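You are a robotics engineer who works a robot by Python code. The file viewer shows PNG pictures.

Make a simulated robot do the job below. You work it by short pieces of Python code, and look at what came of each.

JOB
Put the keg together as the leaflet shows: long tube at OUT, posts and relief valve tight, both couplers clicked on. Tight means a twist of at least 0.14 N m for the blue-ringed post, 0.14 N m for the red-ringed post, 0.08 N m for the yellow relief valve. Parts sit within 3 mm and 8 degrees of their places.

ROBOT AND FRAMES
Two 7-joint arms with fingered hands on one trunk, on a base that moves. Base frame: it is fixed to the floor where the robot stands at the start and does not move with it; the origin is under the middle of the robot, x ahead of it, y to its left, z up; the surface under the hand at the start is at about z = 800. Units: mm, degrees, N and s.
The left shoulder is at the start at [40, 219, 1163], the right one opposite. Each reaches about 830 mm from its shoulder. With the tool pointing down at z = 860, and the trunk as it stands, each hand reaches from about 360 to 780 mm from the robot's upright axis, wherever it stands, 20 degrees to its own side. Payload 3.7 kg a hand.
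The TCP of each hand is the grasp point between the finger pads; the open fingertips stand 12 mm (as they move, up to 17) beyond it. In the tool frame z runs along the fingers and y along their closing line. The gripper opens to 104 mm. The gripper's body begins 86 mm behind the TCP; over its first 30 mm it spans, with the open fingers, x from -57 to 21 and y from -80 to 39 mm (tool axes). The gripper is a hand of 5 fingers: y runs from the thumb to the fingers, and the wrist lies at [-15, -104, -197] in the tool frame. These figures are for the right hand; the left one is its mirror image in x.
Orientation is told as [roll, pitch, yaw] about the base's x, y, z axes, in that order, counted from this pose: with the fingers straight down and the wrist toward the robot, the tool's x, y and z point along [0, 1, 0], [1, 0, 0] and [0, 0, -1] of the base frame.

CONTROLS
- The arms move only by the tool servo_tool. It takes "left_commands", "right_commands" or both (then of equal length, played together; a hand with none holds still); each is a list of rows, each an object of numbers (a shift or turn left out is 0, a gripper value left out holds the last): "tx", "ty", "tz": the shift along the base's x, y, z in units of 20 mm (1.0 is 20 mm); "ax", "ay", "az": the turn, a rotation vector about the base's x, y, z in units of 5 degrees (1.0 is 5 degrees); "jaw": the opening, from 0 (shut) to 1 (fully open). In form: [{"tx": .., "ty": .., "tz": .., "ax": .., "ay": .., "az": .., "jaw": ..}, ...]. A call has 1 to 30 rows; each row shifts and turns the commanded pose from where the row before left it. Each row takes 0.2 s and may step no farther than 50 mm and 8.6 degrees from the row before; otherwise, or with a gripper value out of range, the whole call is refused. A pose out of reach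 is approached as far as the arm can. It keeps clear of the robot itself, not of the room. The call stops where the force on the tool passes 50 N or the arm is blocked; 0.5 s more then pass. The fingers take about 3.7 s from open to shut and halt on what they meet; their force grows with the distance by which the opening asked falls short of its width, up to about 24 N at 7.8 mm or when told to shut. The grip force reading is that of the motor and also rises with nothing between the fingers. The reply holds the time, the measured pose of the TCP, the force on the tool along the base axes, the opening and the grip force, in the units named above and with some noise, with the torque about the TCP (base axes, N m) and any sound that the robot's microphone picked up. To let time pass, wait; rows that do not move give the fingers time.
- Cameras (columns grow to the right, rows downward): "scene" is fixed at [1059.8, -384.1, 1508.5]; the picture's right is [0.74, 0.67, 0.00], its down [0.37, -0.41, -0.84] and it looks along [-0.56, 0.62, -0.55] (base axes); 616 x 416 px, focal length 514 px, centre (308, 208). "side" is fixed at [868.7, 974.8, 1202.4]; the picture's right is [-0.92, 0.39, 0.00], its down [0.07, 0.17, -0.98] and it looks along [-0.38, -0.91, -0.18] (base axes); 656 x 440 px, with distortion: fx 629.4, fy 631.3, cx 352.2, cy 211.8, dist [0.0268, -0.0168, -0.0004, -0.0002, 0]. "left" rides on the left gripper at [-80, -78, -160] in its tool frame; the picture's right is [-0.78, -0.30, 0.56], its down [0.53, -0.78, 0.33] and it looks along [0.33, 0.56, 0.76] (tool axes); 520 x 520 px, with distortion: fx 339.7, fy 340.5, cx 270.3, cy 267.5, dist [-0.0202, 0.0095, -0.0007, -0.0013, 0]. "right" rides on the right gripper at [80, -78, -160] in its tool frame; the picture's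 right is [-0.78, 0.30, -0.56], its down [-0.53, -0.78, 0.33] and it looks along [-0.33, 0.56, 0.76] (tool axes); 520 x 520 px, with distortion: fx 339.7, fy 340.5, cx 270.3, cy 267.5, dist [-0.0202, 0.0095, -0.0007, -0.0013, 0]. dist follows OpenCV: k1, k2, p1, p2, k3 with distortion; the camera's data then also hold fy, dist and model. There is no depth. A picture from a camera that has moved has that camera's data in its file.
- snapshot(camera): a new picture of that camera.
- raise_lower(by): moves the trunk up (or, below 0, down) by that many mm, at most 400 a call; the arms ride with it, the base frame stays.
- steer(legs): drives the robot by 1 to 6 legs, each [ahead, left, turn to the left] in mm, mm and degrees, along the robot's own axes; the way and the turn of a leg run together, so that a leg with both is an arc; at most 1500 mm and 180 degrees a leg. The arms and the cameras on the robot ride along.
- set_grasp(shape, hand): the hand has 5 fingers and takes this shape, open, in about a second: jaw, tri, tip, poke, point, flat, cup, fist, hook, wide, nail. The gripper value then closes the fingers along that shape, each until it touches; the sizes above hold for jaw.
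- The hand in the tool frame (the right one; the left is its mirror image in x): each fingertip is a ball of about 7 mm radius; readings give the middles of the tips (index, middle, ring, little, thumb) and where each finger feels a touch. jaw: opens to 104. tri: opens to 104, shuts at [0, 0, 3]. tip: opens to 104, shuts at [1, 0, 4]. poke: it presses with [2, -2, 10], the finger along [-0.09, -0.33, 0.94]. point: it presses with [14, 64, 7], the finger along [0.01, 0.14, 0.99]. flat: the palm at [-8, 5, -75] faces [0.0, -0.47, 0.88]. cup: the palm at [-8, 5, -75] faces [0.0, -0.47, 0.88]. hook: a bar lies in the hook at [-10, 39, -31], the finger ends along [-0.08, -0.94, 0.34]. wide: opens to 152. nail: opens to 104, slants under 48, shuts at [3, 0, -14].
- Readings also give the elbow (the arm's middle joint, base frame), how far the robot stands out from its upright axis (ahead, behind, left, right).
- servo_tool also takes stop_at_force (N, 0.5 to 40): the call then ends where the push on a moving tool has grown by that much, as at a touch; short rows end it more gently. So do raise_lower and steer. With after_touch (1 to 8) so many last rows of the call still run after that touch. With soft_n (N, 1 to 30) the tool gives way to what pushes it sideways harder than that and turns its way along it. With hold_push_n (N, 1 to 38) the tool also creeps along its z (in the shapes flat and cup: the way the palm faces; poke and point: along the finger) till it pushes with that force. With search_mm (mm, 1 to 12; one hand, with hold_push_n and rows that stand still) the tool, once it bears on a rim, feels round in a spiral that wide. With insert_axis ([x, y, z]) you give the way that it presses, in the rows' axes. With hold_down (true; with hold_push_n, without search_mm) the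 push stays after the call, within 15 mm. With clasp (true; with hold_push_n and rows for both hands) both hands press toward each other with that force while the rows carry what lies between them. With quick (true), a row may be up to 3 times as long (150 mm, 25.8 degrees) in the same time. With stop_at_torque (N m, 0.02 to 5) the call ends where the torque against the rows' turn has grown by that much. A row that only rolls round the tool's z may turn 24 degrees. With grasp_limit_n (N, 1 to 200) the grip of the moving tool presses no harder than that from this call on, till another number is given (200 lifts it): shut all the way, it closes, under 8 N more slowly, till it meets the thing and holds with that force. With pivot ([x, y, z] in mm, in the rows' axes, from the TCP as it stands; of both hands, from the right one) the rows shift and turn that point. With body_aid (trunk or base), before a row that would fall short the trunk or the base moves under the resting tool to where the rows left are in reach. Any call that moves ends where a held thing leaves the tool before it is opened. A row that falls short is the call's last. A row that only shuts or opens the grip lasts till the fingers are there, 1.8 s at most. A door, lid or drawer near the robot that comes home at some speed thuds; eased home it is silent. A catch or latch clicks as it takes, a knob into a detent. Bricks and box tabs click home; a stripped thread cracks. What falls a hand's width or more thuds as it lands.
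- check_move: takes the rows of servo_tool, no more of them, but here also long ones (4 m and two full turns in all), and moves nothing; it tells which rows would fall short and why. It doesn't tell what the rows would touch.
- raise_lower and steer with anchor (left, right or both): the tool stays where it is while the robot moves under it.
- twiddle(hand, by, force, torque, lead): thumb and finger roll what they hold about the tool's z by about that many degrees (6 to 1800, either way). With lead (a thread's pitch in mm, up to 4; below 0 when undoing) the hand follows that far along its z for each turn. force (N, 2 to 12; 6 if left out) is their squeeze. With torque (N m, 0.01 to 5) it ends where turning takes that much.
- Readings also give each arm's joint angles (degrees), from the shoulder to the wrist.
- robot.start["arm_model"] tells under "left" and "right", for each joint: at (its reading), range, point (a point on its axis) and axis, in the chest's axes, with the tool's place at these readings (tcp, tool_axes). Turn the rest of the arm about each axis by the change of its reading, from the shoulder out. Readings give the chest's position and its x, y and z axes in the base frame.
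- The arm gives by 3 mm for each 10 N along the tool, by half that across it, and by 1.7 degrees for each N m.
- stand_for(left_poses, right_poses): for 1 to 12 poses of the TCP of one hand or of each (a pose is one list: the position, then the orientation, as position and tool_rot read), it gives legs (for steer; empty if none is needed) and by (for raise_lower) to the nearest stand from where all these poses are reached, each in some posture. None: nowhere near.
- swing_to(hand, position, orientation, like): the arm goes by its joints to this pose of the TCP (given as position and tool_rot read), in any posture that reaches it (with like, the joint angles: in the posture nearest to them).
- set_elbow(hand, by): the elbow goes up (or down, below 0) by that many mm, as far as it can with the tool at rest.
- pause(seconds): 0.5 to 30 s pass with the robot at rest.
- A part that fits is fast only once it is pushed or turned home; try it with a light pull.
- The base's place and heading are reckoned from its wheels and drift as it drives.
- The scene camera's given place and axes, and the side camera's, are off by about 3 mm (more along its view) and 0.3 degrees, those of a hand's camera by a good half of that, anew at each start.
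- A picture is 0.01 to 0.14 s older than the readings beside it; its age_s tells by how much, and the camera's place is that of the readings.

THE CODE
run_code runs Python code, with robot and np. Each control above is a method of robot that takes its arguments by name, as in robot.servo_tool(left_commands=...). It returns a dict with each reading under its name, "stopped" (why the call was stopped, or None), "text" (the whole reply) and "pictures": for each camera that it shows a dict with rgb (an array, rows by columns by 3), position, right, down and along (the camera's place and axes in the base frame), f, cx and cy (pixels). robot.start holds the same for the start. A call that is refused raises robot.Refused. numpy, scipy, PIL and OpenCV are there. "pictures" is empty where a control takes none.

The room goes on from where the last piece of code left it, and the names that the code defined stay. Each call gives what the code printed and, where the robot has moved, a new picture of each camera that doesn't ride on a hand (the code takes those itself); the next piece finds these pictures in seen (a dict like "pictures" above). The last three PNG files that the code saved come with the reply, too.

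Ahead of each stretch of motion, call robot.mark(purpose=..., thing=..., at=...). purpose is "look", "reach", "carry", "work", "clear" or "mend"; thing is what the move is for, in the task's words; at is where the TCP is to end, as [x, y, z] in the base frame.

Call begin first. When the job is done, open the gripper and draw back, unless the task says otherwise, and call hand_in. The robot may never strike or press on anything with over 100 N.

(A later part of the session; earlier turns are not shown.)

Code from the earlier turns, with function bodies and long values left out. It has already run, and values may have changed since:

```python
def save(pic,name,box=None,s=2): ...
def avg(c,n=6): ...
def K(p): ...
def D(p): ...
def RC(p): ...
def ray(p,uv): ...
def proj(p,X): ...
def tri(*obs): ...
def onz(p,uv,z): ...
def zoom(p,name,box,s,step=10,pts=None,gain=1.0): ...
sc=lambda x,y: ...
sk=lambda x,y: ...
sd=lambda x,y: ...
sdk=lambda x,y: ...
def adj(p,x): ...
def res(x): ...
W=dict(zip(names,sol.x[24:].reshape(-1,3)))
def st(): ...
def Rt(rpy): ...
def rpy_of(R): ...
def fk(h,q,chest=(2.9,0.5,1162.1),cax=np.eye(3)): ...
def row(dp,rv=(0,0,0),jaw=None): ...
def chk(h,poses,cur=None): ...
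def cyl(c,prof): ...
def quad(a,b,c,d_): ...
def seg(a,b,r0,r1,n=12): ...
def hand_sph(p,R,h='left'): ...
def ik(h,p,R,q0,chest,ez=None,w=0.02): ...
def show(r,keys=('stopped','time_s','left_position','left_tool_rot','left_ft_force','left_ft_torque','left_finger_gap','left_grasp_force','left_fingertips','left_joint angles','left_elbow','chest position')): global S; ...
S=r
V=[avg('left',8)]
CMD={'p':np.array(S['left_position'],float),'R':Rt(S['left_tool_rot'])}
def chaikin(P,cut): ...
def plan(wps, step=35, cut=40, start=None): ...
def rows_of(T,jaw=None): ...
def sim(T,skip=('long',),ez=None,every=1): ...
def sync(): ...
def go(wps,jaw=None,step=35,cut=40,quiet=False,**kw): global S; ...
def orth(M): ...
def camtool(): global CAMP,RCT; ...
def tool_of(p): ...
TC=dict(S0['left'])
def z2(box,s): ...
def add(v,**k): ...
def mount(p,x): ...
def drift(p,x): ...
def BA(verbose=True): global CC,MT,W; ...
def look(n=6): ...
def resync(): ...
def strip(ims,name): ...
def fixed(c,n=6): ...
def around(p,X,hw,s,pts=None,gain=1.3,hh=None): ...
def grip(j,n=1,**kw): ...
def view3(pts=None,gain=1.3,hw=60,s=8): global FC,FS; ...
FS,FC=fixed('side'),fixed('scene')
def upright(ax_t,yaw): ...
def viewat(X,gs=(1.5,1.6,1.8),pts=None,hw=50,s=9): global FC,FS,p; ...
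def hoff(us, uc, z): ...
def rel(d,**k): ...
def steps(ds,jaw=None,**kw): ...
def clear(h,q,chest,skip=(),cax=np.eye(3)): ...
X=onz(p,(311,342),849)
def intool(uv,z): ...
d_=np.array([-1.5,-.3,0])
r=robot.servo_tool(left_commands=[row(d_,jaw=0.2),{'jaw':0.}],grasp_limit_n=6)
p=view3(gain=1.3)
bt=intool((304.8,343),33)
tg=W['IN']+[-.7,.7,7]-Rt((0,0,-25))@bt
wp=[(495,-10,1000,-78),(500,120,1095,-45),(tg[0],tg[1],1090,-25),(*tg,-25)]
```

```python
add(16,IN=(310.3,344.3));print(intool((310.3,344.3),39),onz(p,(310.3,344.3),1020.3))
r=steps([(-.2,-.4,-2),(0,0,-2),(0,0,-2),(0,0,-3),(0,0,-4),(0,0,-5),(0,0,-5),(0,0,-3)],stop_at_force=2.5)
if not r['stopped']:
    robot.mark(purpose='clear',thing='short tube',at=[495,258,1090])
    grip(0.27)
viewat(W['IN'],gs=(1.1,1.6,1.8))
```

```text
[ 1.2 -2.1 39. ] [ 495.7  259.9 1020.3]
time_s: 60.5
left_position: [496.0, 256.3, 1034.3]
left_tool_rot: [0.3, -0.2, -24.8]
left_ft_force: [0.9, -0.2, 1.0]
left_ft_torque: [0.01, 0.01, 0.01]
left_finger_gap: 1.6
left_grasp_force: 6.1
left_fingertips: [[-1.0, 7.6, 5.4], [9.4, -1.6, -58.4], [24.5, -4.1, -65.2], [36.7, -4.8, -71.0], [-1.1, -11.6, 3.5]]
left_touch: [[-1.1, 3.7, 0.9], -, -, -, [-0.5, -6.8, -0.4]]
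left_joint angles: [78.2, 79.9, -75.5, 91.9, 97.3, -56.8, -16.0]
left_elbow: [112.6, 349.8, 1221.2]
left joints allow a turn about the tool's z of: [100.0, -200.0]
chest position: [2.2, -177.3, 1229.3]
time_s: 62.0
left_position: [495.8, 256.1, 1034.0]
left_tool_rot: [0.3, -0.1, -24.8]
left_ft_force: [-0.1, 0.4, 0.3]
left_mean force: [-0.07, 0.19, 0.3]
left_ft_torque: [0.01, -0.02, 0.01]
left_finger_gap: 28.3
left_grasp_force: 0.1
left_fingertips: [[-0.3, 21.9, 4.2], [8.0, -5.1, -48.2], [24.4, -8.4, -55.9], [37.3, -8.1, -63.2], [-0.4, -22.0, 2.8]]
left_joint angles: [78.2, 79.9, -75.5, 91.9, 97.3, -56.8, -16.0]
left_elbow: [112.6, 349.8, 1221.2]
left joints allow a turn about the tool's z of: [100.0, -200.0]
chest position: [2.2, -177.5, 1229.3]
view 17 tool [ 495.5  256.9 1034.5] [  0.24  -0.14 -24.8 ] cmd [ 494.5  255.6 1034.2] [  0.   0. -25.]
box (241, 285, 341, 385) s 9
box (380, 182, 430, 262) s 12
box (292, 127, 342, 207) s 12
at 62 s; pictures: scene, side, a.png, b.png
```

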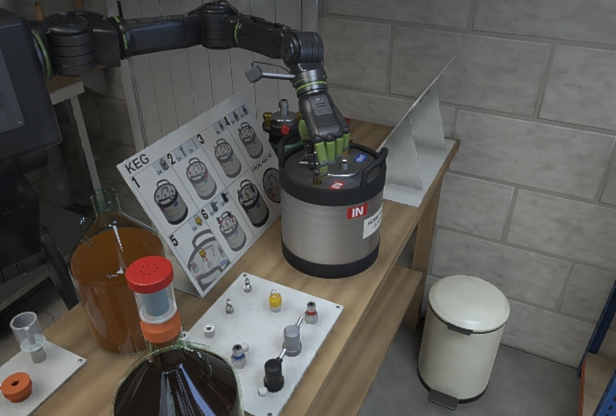

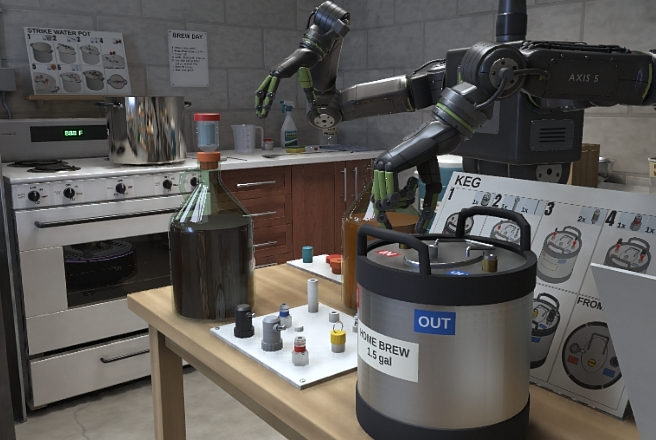

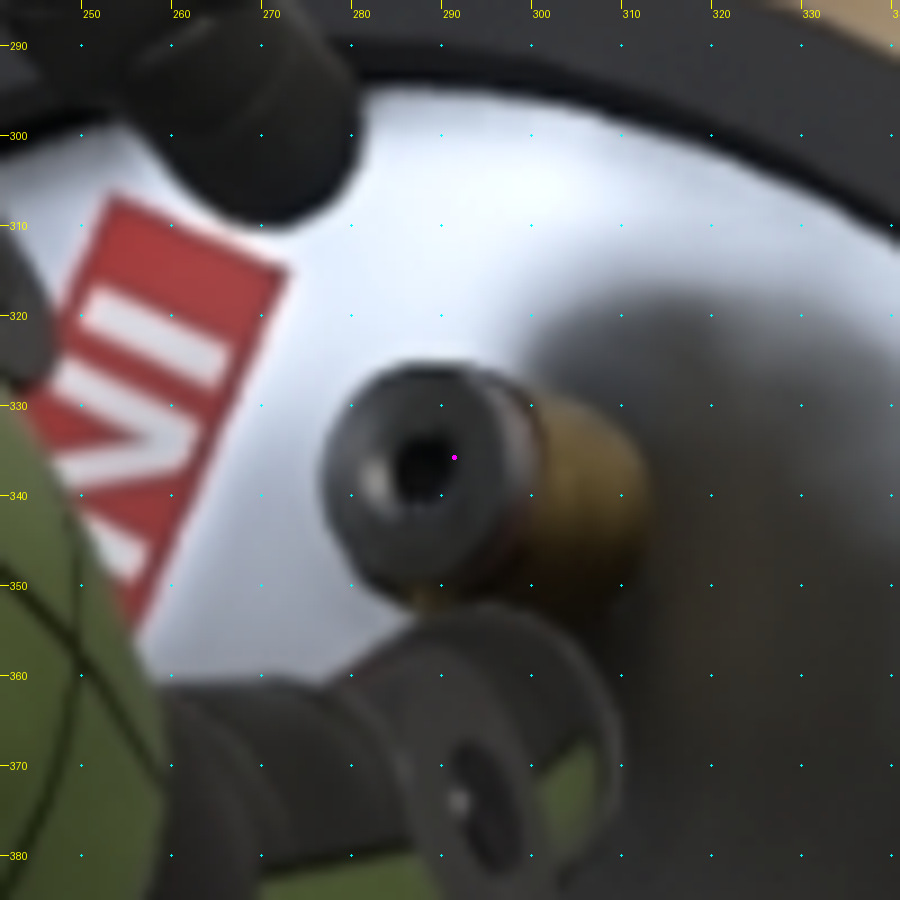

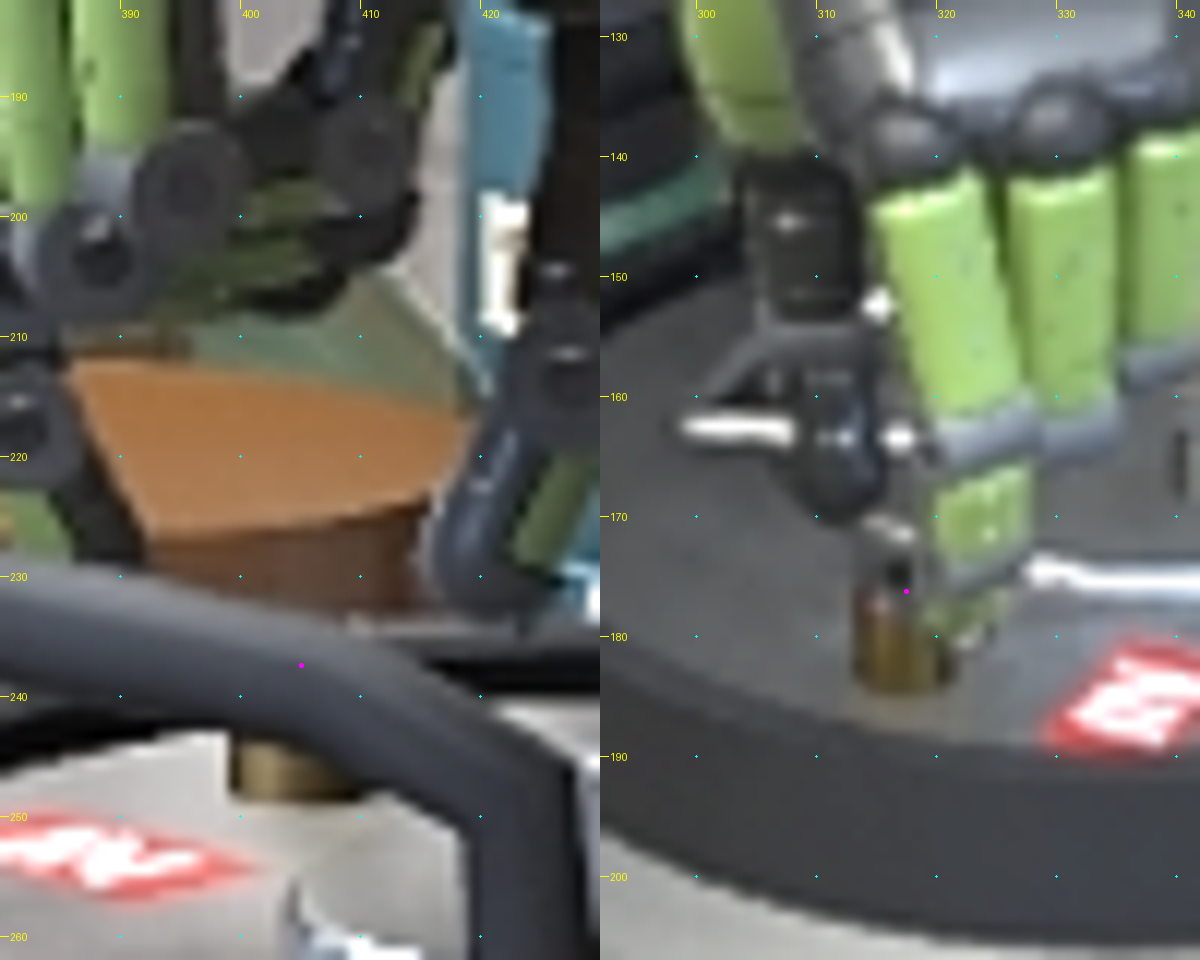

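```python
INF=onz(p,(286.9,337.6),1024.3);print('IN flange',INF)
OUTF=np.array([454,393.7,1024.5])
MT0=MT.copy()
BA()
def sim2(wp,de):
    q=np.array(S['left_joint angles'],float);ch=np.array(S['chest position'])
    q,e=ik('left',CMD['p'],CMD['R'],q,ch,S['left_elbow'][2]+de,w=.002);print('q',q.round(),e);worst=[]
    for t in plan(wp):
        q,e=ik('left',t[:3],Rt(t[3:]),q,ch);c=clear('left',q,ch,('long',));worst.append((c[0],t.round().tolist(),round(e,1)))
    print(de,'worst',min(worst),'end',c[:4],'elbow',fk('left',q,ch)[2][3].round(),q.round())
for de in (0,60,100):
    sim2([(495,256,1075,-25),(485,80,1070,-45),(468.6,37.8,960,-48),(468.6,37.8,832,-48)],de)
    sim2([(495,256,1075,-25),(470,110,1070,-15),(451.5,100.8,960,-15),(451.5,100.8,832,-15)],de)
zoom(mount(V[12],MT),'a.png',(345,410,415,470),14,pts=[W['pop2']-[0,0,z] for z in (0,5,10,15,20,25,31)],gain=1.2)
strip([zoom(FC,None,(218,268,260,318),16,pts=[W['pop2']-[0,0,z] for z in (0,10,20,31)]),zoom(FS,None,(335,300,365,345),16,pts=[W['pop2']-[0,0,z] for z in (0,10,20,31)])],'b.png')
```

```text
IN flange [ 494.   259.6 1024.3]
cost 63.4 mount [-0.93  1.14  0.72 -0.15 -0.13  0.13] drift [0.08 3.71 0.1 ]
[[ 0.04  0.71 -0.03  0.05 -0.    0.  ]
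 [-0.12  0.04 -0.04 -0.    0.    0.01]
 [-0.02 -0.11  0.03 -0.    0.   -0.  ]
 [-0.48 -0.36 -0.22 -0.01  0.01 -0.  ]]
tips [[1.9, -0.9], [-0.0, 0.3], [-2.5, 0.6]]
{'red': [599.6, 126.7, 848.5], 'blue': [577.2, -31.9, 848.5], 'short': [487.9, -23.9, 848.4], 'long': [505.6, -86.5, 1012.8], 'gray': [622.8, 51.7, 858.0], 'black': [650.6, -20.4, 858.1], 'sA': [615.5, 184.8, 809.3], 'cA': [622.1, 196.4, 807.0], 'sB': [687.6, -65.2, 809.3], 'cB': [699.5, -71.8, 806.8], 'cC': [479.2, -135.7, 806.9], 'IN': [495.1, 259.1, 1020.0], 'OUT': [455.3, 393.6, 1020.1], 'REL': [499.9, 333.4, 1025.8], 'l1': [514.9, 290.8, 1006.9], 'l2': [533.9, 296.4, 1006.7], 'l3': [524.4, 258.6, 1006.1], 'valve': [529.3, 102.7, 838.1], 'longholder': [506.0, -86.3, 867.9], 'sD': [413.3, 126.1, 809.3], 'cD': [401.2, 132.9, 806.9], 'pop1': [451.9, 101.1, 839.6], 'pop2': [469.7, 38.4, 839.6], 'peg1': [559.9, -3.0, 815.3], 'peg2': [650.2, -44.6, 814.5], 'sC': [485.5, -123.7, 809.3], 'peg3': [576.9, -65.8, 817.5]}
q [ 80.  80. -78.  91.  98. -56. -17.] 8.444599855208346e-05
0 worst ((23, 'upper', 'leaf'), [469.0, 38.0, 832.0, 0.0, 0.0, -48.0], np.float64(0.0)) end [(23, 'upper', 'leaf'), (37, 'cam', 'amber'), (38, 'cam', 'leaf'), (40, 'fore', 'leaf')] elbow [ 201.  299. 1140.] [ 60.  58. -89.  98.  75. -32.  -7.]
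q [ 80.  80. -78.  91.  98. -56. -17.] 8.444599855208346e-05
0 worst ((27, 'upper', 'leaf'), [452.0, 101.0, 832.0, 0.0, 0.0, -15.0], np.float64(0.0)) end [(27, 'upper', 'leaf'), (28, 'fore', 'leaf'), (37, 'cam', 'leaf'), (38, 'cam', 'amber')] elbow [ 160.  325. 1153.] [ 57.  67. -90. 109.  36. -38.  52.]
q [ 132.   75. -142.   91.  113.  -44.  -21.] 0.00020475515439881994
60 worst ((32, 'fing', 'handles'), [494.0, 256.0, 1034.0, 0.0, 0.0, -25.0], np.float64(0.0)) end [(37, 'cam', 'amber'), (38, 'cam', 'leaf'), (48, 'fore', 'handles'), (59, 'fore', 'keg')] elbow [ 249.  280. 1221.] [  91.   51. -132.   98.   81.  -13.    3.]
q [ 132.   75. -142.   91.  113.  -44.  -21.] 0.00020475515439881994
60 worst ((32, 'fing', 'handles'), [494.0, 256.0, 1034.0, 0.0, 0.0, -25.0], np.float64(0.0)) end [(37, 'cam', 'leaf'), (38, 'cam', 'amber'), (55, 'palm', 'keg'), (59, 'fing', 'leaf')] elbow [ 205.  312. 1217.] [  90.   61. -131.  109.   25.  -30.   77.]
q [ 136.   74. -147.   91.  115.  -43.  -22.] 0.3915190368588393
100 worst ((32, 'fing', 'handles'), [494.0, 256.0, 1034.0, 0.0, 0.0, -25.0], np.float64(0.0)) end [(37, 'cam', 'amber'), (38, 'cam', 'leaf'), (49, 'fore', 'handles'), (60, 'fore', 'keg')] elbow [ 251.  278. 1223.] [  92.   51. -133.   98.   81.  -12.    4.]
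q [ 136.   74. -147.   91.  115.  -43.  -22.] 0.3915190368588393
100 worst ((32, 'fing', 'handles'), [494.0, 256.0, 1034.0, 0.0, 0.0, -25.0], np.float64(0.0)) end [(37, 'cam', 'leaf'), (38, 'cam', 'amber'), (55, 'palm', 'keg'), (59, 'fing', 'leaf')] elbow [ 209.  310. 1222.] [  92.   60. -134.  109.   24.  -29.   80.]
at 62 s; pictures: a.png, b.png
```

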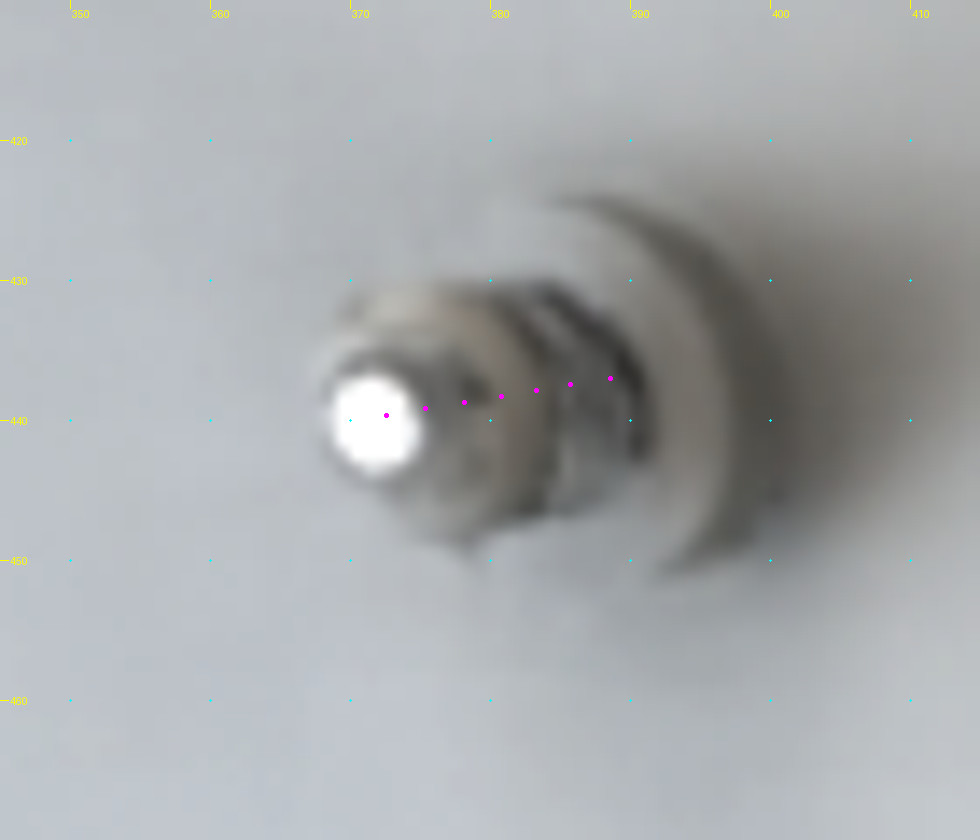

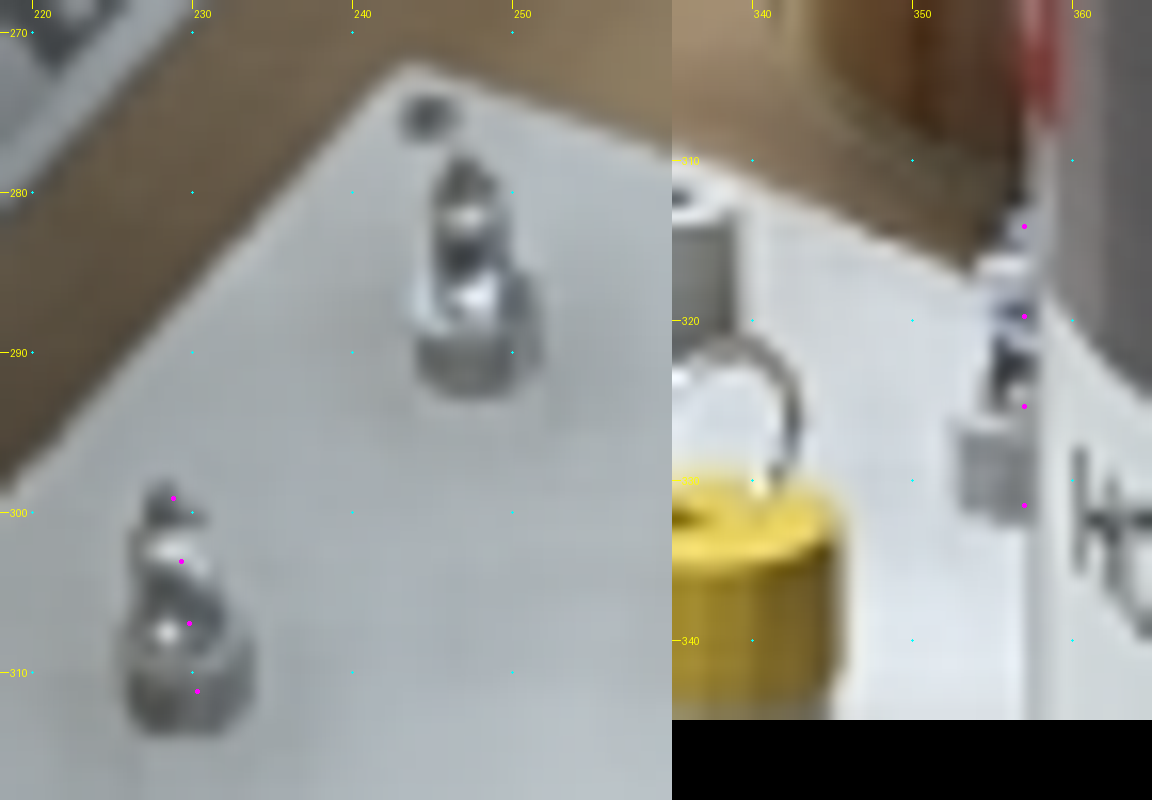

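```python
robot.mark(purpose='reach',thing='poppet',at=[470,38,832])
r=robot.set_elbow(hand='left',by=28);S=r;print(r['left_elbow'],r['left_joint angles']);resync()
GC=np.array([0,-1.5,0])
tg=W['pop2']-Rt((0,0,-48))@GC
x,y,_=CMD['p']
wp=[(x,y,1078,-25),(488,70,1072,-46),(tg[0],tg[1],960,-48),(tg[0],tg[1],865,-48)]
sim(plan(wp));go(wp,jaw=0.23,step=32,cut=60)
p=look();print(clear('left',S['left_joint angles'],np.array(S['chest position']),('long',))[:5])
around(p,W['pop2'],50,9,pts=[W['pop2']-[0,0,z] for z in (0,10,20,31)],gain=1.1).save('a.png')
```

```text
[110.1, 351.0, 1241.3] [103.4, 79.9, -105.0, 91.9, 102.1, -52.0, -17.0]
worst ((33, 'fing', 'handles'), [496.0, 256.0, 1036.0, 0.0, -0.0, -25.0], np.float64(0.0)) end [(47, 'cam', 'amber'), (53, 'fore', 'handles'), (56, 'cam', 'leaf')] elbow [ 213.  304. 1182.]
time_s: 66.6
left_position: [469.6, 37.4, 862.9]
left_tool_rot: [-0.1, 0.0, -48.3]
left_ft_force: [-0.5, 0.4, -0.2]
left_ft_torque: [0.0, -0.02, -0.01]
left_finger_gap: 23.3
left_grasp_force: 0.1
left_fingertips: [[0.2, 18.4, 4.2], [7.9, -4.0, -47.7], [24.7, -7.2, -54.6], [35.5, -8.9, -62.4], [-0.2, -18.4, 3.3]]
left_joint angles: [87.3, 57.2, -118.5, 102.5, 81.6, -23.5, -0.8]
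left_elbow: [224.3, 299.8, 1209.5]
left joints allow a turn about the tool's z of: [0.0, 0.0]
chest position: [4.0, -177.6, 1227.3]
view 18 tool [470.1  36.7 863.3] [ -0.16   0.09 -48.32] cmd [470.7  37.3 865. ] [  0.   0. -48.]
[(46, 'cam', 'amber'), (56, 'cam', 'leaf'), (57, 'fore', 'handles'), (70, 'palm', 'amber'), (75, 'fore', 'keg')]
box (248, 289, 348, 389) s 9
at 67 s; pictures: scene, side, a.png
```

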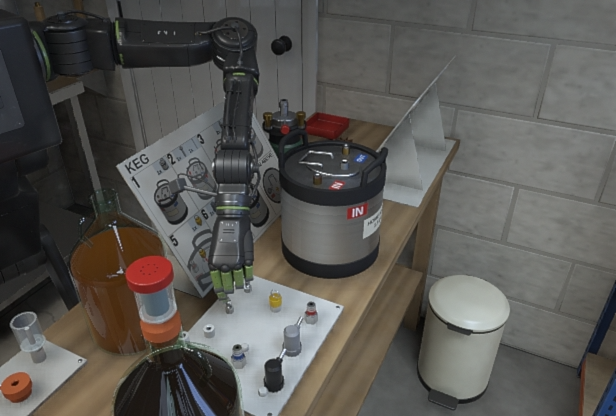

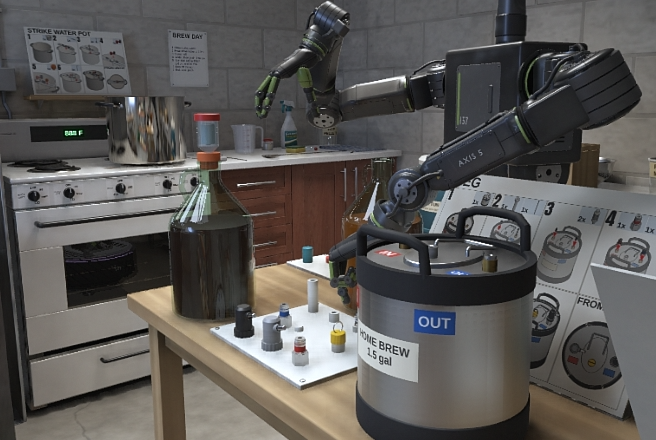

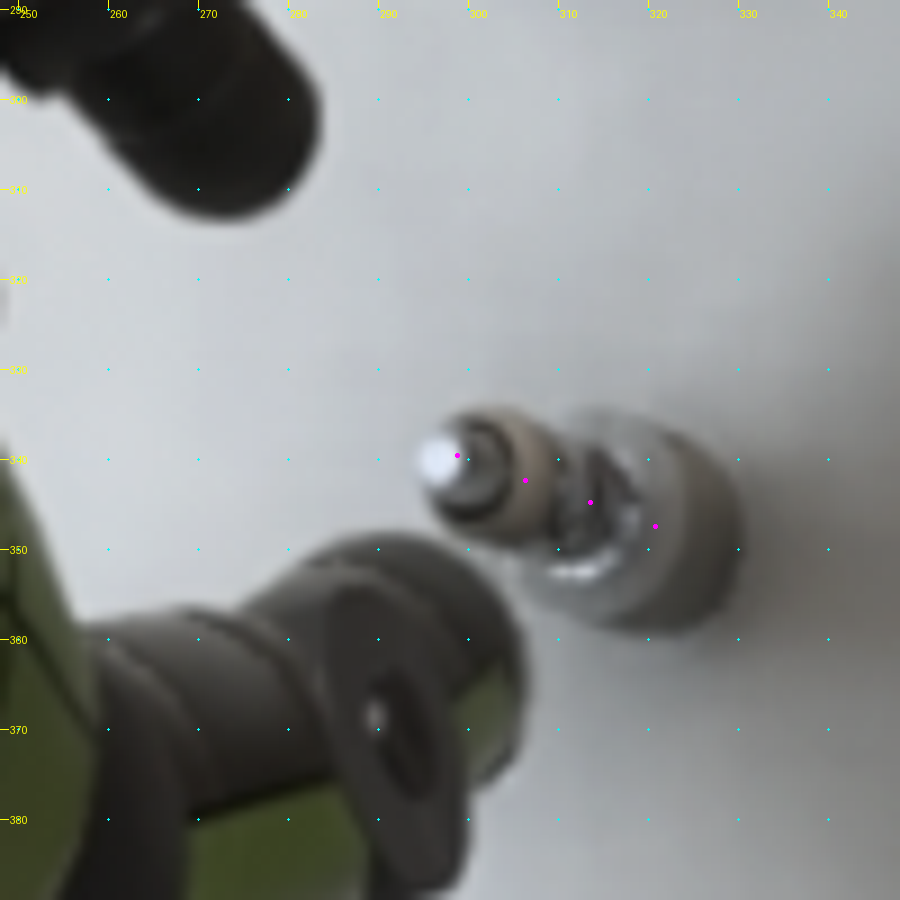

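```python
add(18,pop2=(296.7,340.2))
X=onz(p,(296.7,340.2),841);print(X,onz(p,(321,348.2),807),tri((p,(296.7,340.2)),(mount(V[12],MT),(371.7,439.8))))
t,R=tool_of(V[-1]);tg=X-R@GC
rel([tg[0]-t[0],tg[1]-t[1],831.5-t[2]],step=12,stop_at_force=4)
p=view3([X],gain=1.3,hw=40,s=12)
```

```text
[470.1  39.1 841. ] [470.2  38.8 807. ] (array([469.2,  38.8, 842.6]), [0.4, 0.4])
time_s: 68.4
left_position: [469.9, 39.1, 831.9]
left_tool_rot: [-0.1, 0.0, -48.2]
left_ft_force: [0.3, -0.2, 0.2]
left_ft_torque: [0.04, 0.01, 0.03]
left_finger_gap: 23.3
left_grasp_force: 0.1
left_fingertips: [[0.2, 18.4, 4.2], [7.9, -4.0, -47.7], [24.7, -7.2, -54.6], [35.5, -8.9, -62.4], [-0.2, -18.4, 3.3]]
left_joint angles: [82.9, 55.2, -118.6, 98.7, 80.7, -19.8, -2.0]
left_elbow: [232.5, 292.5, 1193.4]
left joints allow a turn about the tool's z of: [0.0, 0.0]
chest position: [3.9, -177.6, 1227.3]
view 19 tool [470.8  39.4 831.8] [ -0.16   0.08 -48.25] cmd [471.6  38.6 833.2] [  0.   0. -48.]
box (238, 289, 318, 369) s 12
box (326, 278, 386, 358) s 10
box (199, 262, 259, 342) s 10
at 68 s; pictures: scene, side, a.png, b.png
```

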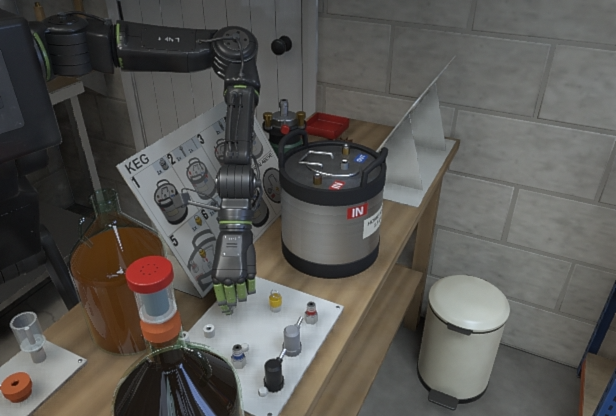

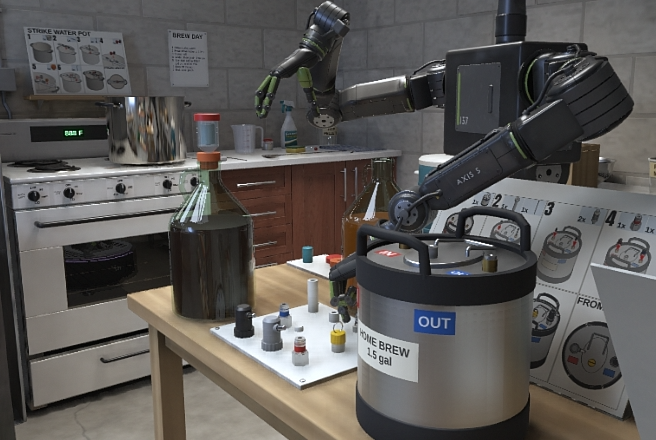

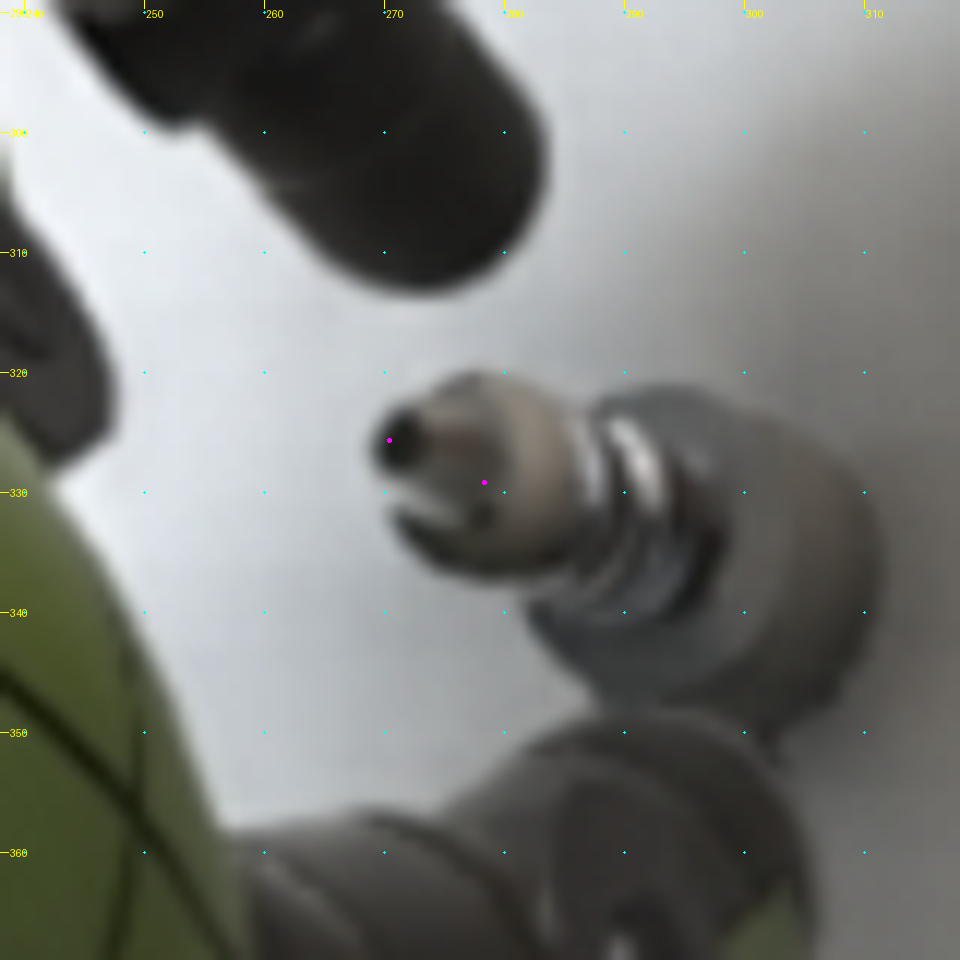

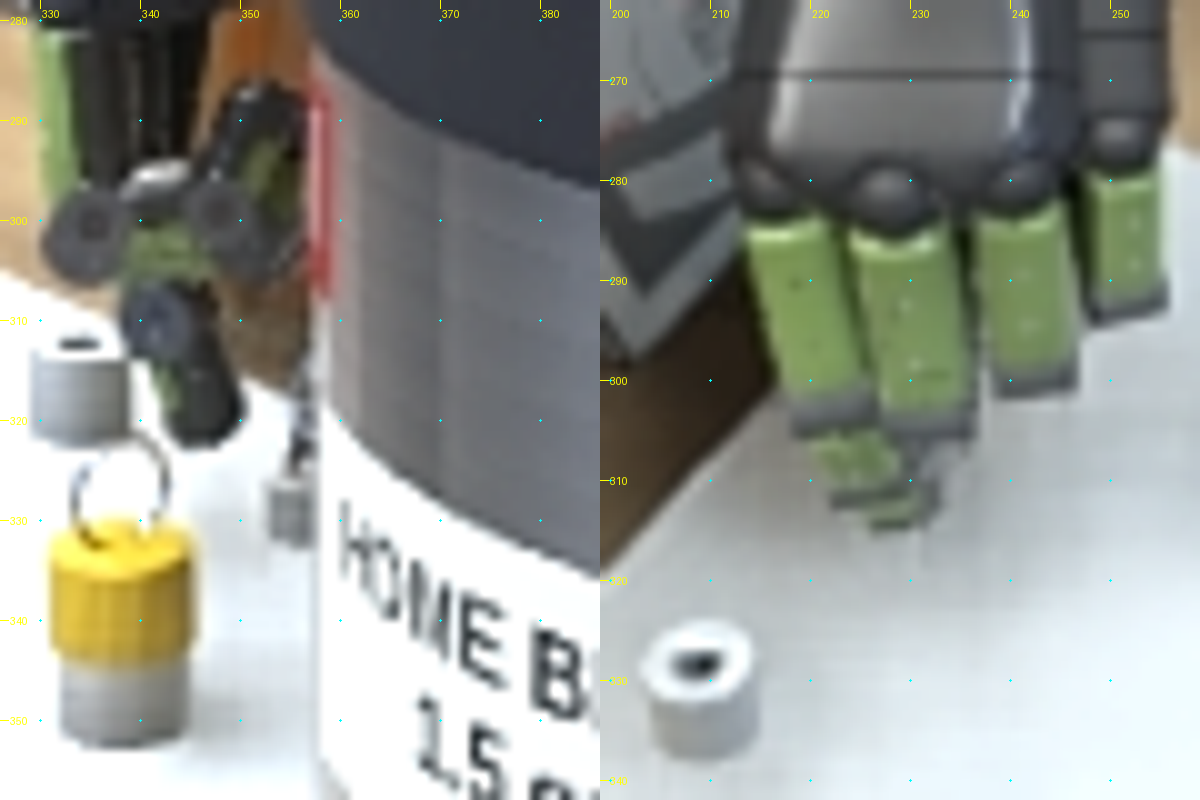

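```python
grip(0,1,grasp_limit_n=5)
p=look();around(p,tool_of(V[-1])[0],40,12).save('c.png')
robot.mark(purpose='carry',thing='poppet',at=[455,393,1038])
if 'left_touch' in S: rel([0,0,35],step=8)
p=view3(gain=1.3,hw=40,s=12)
```

```text
time_s: 69.7
left_position: [470.0, 39.2, 831.9]
left_tool_rot: [-0.1, 0.0, -48.2]
left_ft_force: [0.4, -0.2, -0.1]
left_mean force: [-0.02, -0.06, 0.31]
left_ft_torque: [0.02, -0.02, -0.01]
left_finger_gap: 3.7
left_grasp_force: 4.7
left_fingertips: [[-1.5, 8.7, 3.9], [7.5, -3.7, -50.2], [24.1, -6.7, -57.9], [36.0, -8.4, -62.8], [0.3, -10.8, 3.0]]
left_touch: [[-0.9, 3.7, 3.7], -, -, -, [-0.9, -5.8, 2.2]]
left_joint angles: [82.9, 55.3, -118.6, 98.7, 80.7, -19.8, -1.9]
left_elbow: [232.5, 292.5, 1193.4]
left joints allow a turn about the tool's z of: [0.0, 0.0]
chest position: [4.0, -177.6, 1227.3]
view 20 tool [471.   39.5 831.8] [ -0.16   0.07 -48.22] cmd [471.6  38.6 833.2] [  0.   0. -48.]
box (238, 289, 318, 369) s 12
time_s: 71.7
left_position: [469.9, 39.3, 866.5]
left_tool_rot: [-0.1, 0.0, -48.2]
left_ft_force: [0.5, 0.2, 0.2]
left_ft_torque: [0.02, -0.02, -0.01]
left_finger_gap: 3.3
left_grasp_force: 4.9
left_fingertips: [[-1.5, 8.7, 3.9], [7.5, -3.9, -57.0], [25.3, -5.4, -64.4], [36.8, -6.0, -68.3], [0.3, -10.8, 3.0]]
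left_touch: [[-1.1, 4.1, 3.9], -, -, -, [-1.3, -6.0, 3.0]]
left_joint angles: [87.9, 57.4, -118.7, 102.6, 82.6, -23.6, -1.6]
left_elbow: [222.6, 302.6, 1213.3]
left joints allow a turn about the tool's z of: [0.0, 0.0]
chest position: [3.3, -176.8, 1228.9]
view 21 tool [471.5  38.7 867.5] [-2.100e-01  2.000e-02 -4.816e+01] cmd [471.6  38.6 868.2] [  0.   0. -48.]
box (238, 289, 318, 369) s 12
box (326, 258, 386, 338) s 10
box (197, 248, 257, 328) s 10
at 72 s; pictures: scene, side, c.png, a.png, b.png
```

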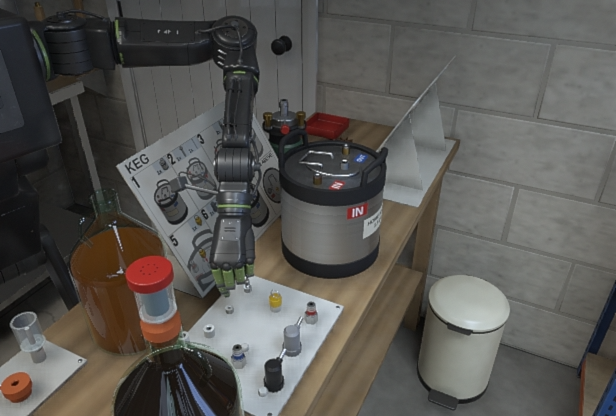

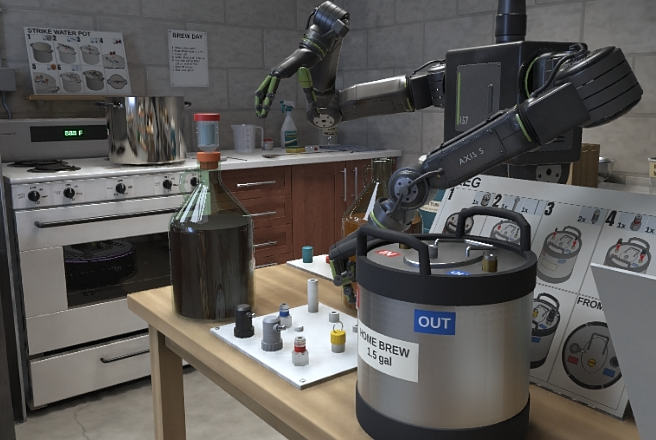

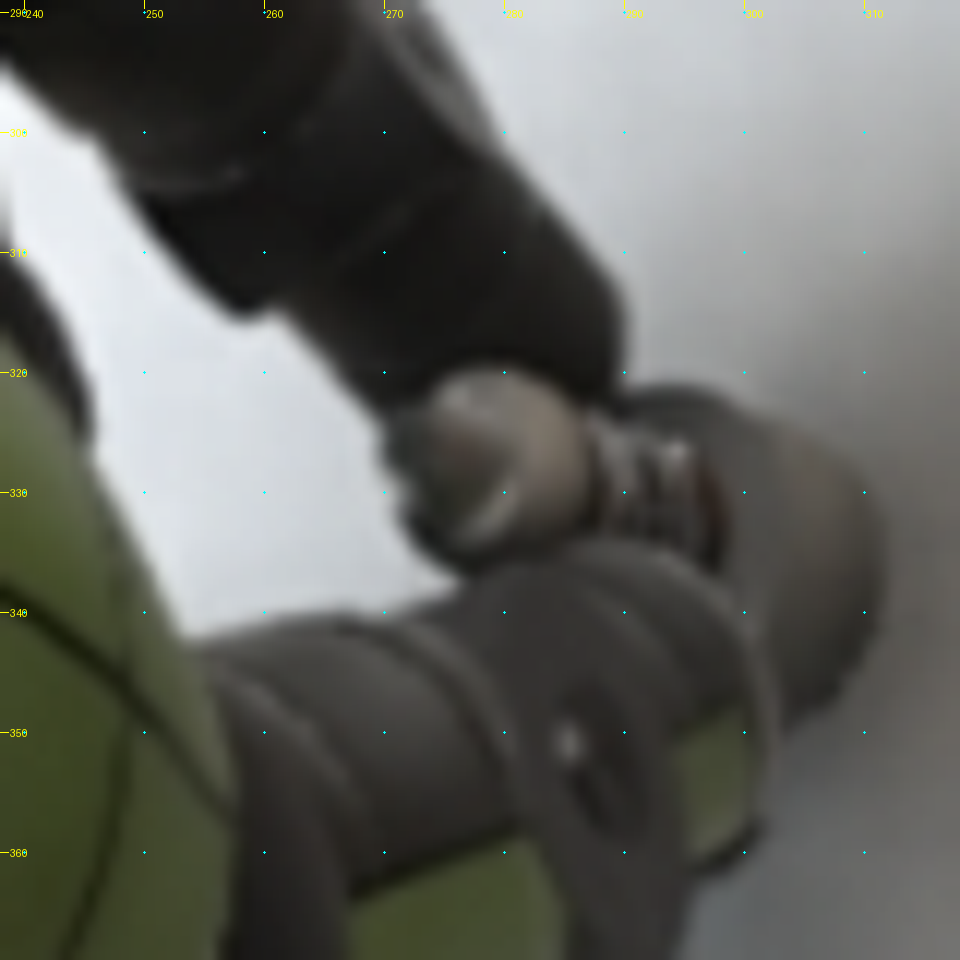

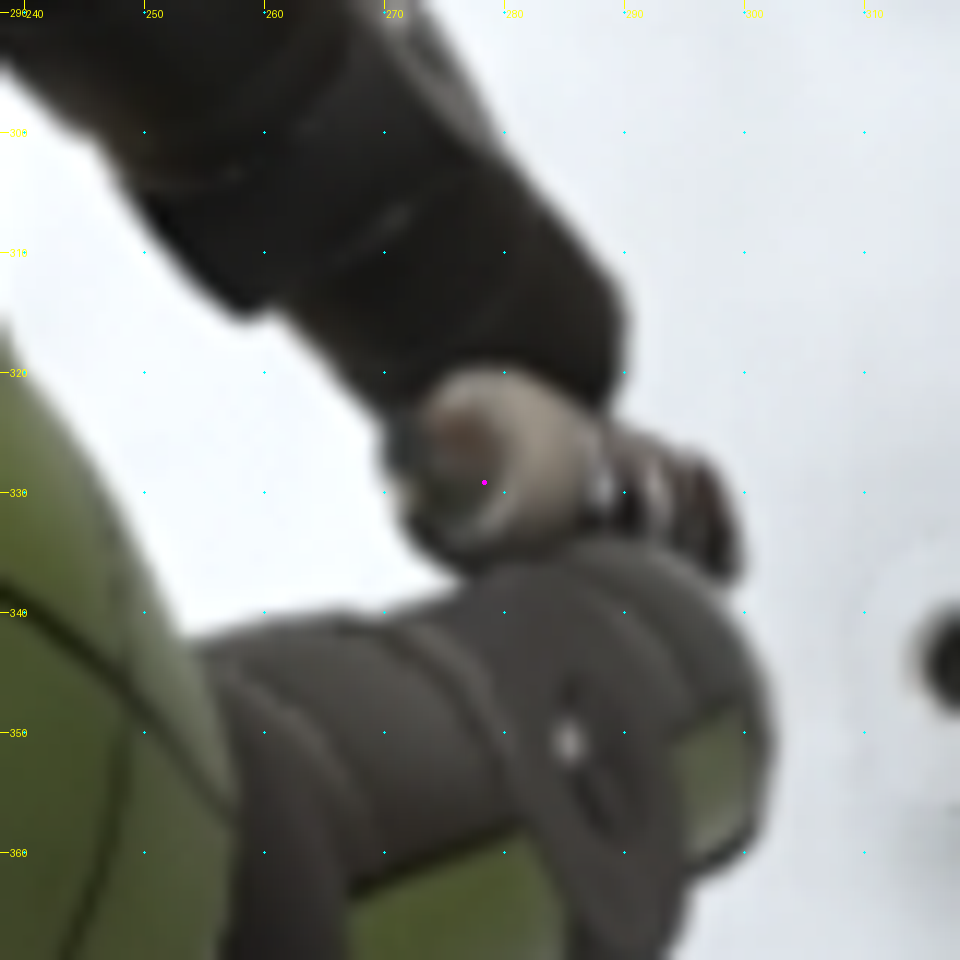

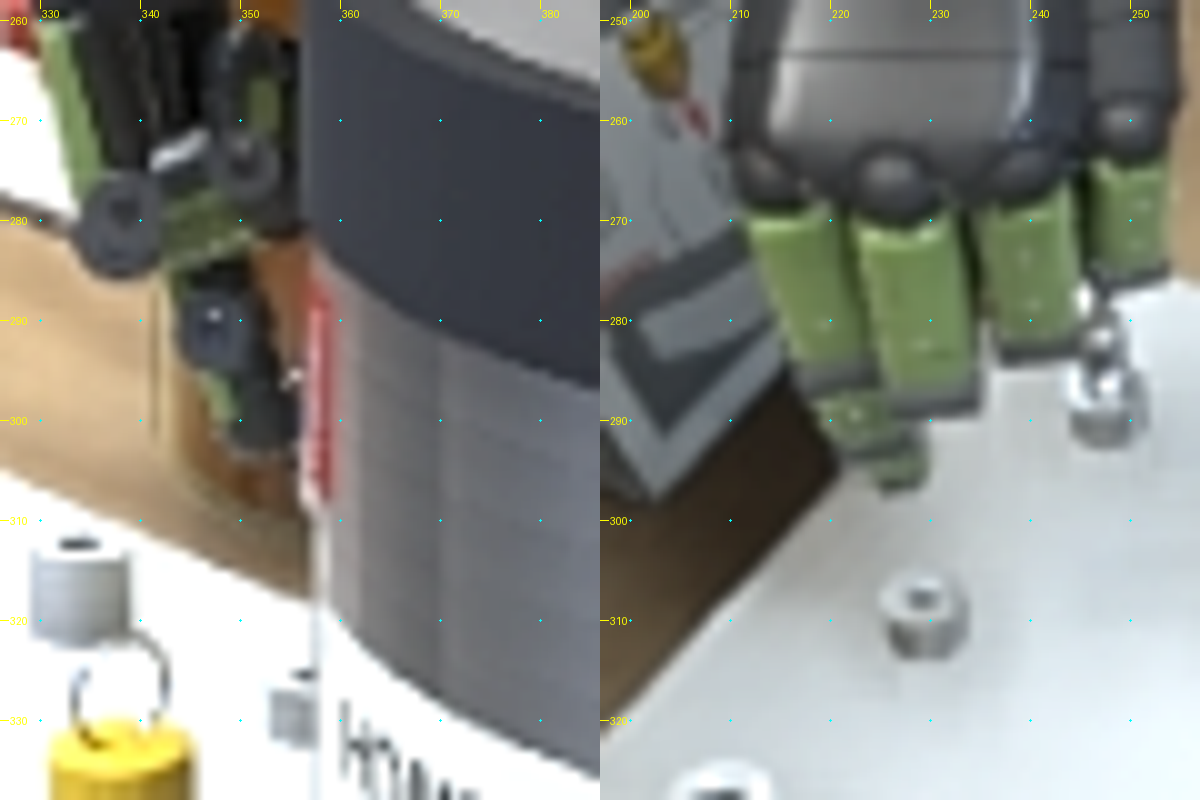

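```python
print(intool((272,325.5),-9),intool((293.5,333.5),14))
OUTF=onz(mount(V[10],MT),(279.7,313.9),1024.2);INF=onz(mount(V[17],MT),(286.9,337.6),1024.2);print(OUTF,INF)
tg=OUTF-Rt((0,0,-25))@np.array([-1,-.7,0]);x,y,_=CMD['p']
wp=[(x+5,y+5,1000,-48),(488,130,1095,-40),(tg[0],tg[1],1085,-25),(tg[0],tg[1],1053,-25)]
sim(plan(wp));go(wp,step=32,cut=60)
viewat(OUTF,gs=(1.4,1.8,1.8),hw=40,s=12)
```

```text
[-1.5 -0.6 -9. ] [-1.6 -0.6 14. ]
[ 454.2  393.6 1024.2] [ 494.1  259.4 1024.2]
worst ((50, 'cam', 'amber'), [472.0, 39.0, 868.0, 0.0, 0.0, -48.0], np.float64(0.0)) end [(55, 'fing', 'handles'), (81, 'fing', 'keg'), (87, 'palm', 'handles')] elbow [  90.  355. 1241.]
time_s: 76.1
left_position: [452.6, 395.7, 1052.2]
left_tool_rot: [0.2, 0.4, -25.1]
left_ft_force: [0.1, 0.0, 0.0]
left_ft_torque: [0.02, -0.01, 0.0]
left_finger_gap: 3.3
left_grasp_force: 4.8
left_fingertips: [[-1.5, 8.7, 3.9], [7.5, -3.9, -57.0], [25.3, -5.4, -64.4], [36.8, -6.0, -68.3], [0.3, -10.8, 3.0]]
left_touch: [[-1.3, 4.3, 3.9], -, -, -, [-0.4, -6.5, 2.9]]
left_joint angles: [105.5, 85.0, -102.8, 70.2, 115.3, -65.3, -45.2]
left_elbow: [87.4, 354.5, 1237.4]
left joints allow a turn about the tool's z of: [50.0, -190.0]
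chest position: [2.6, -175.6, 1228.2]
view 22 tool [ 453.   396.3 1053.1] [  0.08   0.31 -25.09] cmd [ 455.3  394.2 1053. ] [  0.   0. -25.]
box (264, 293, 344, 373) s 12
box (466, 197, 516, 277) s 12
box (320, 96, 370, 176) s 12
at 76 s; pictures: scene, side, a.png, b.png
```

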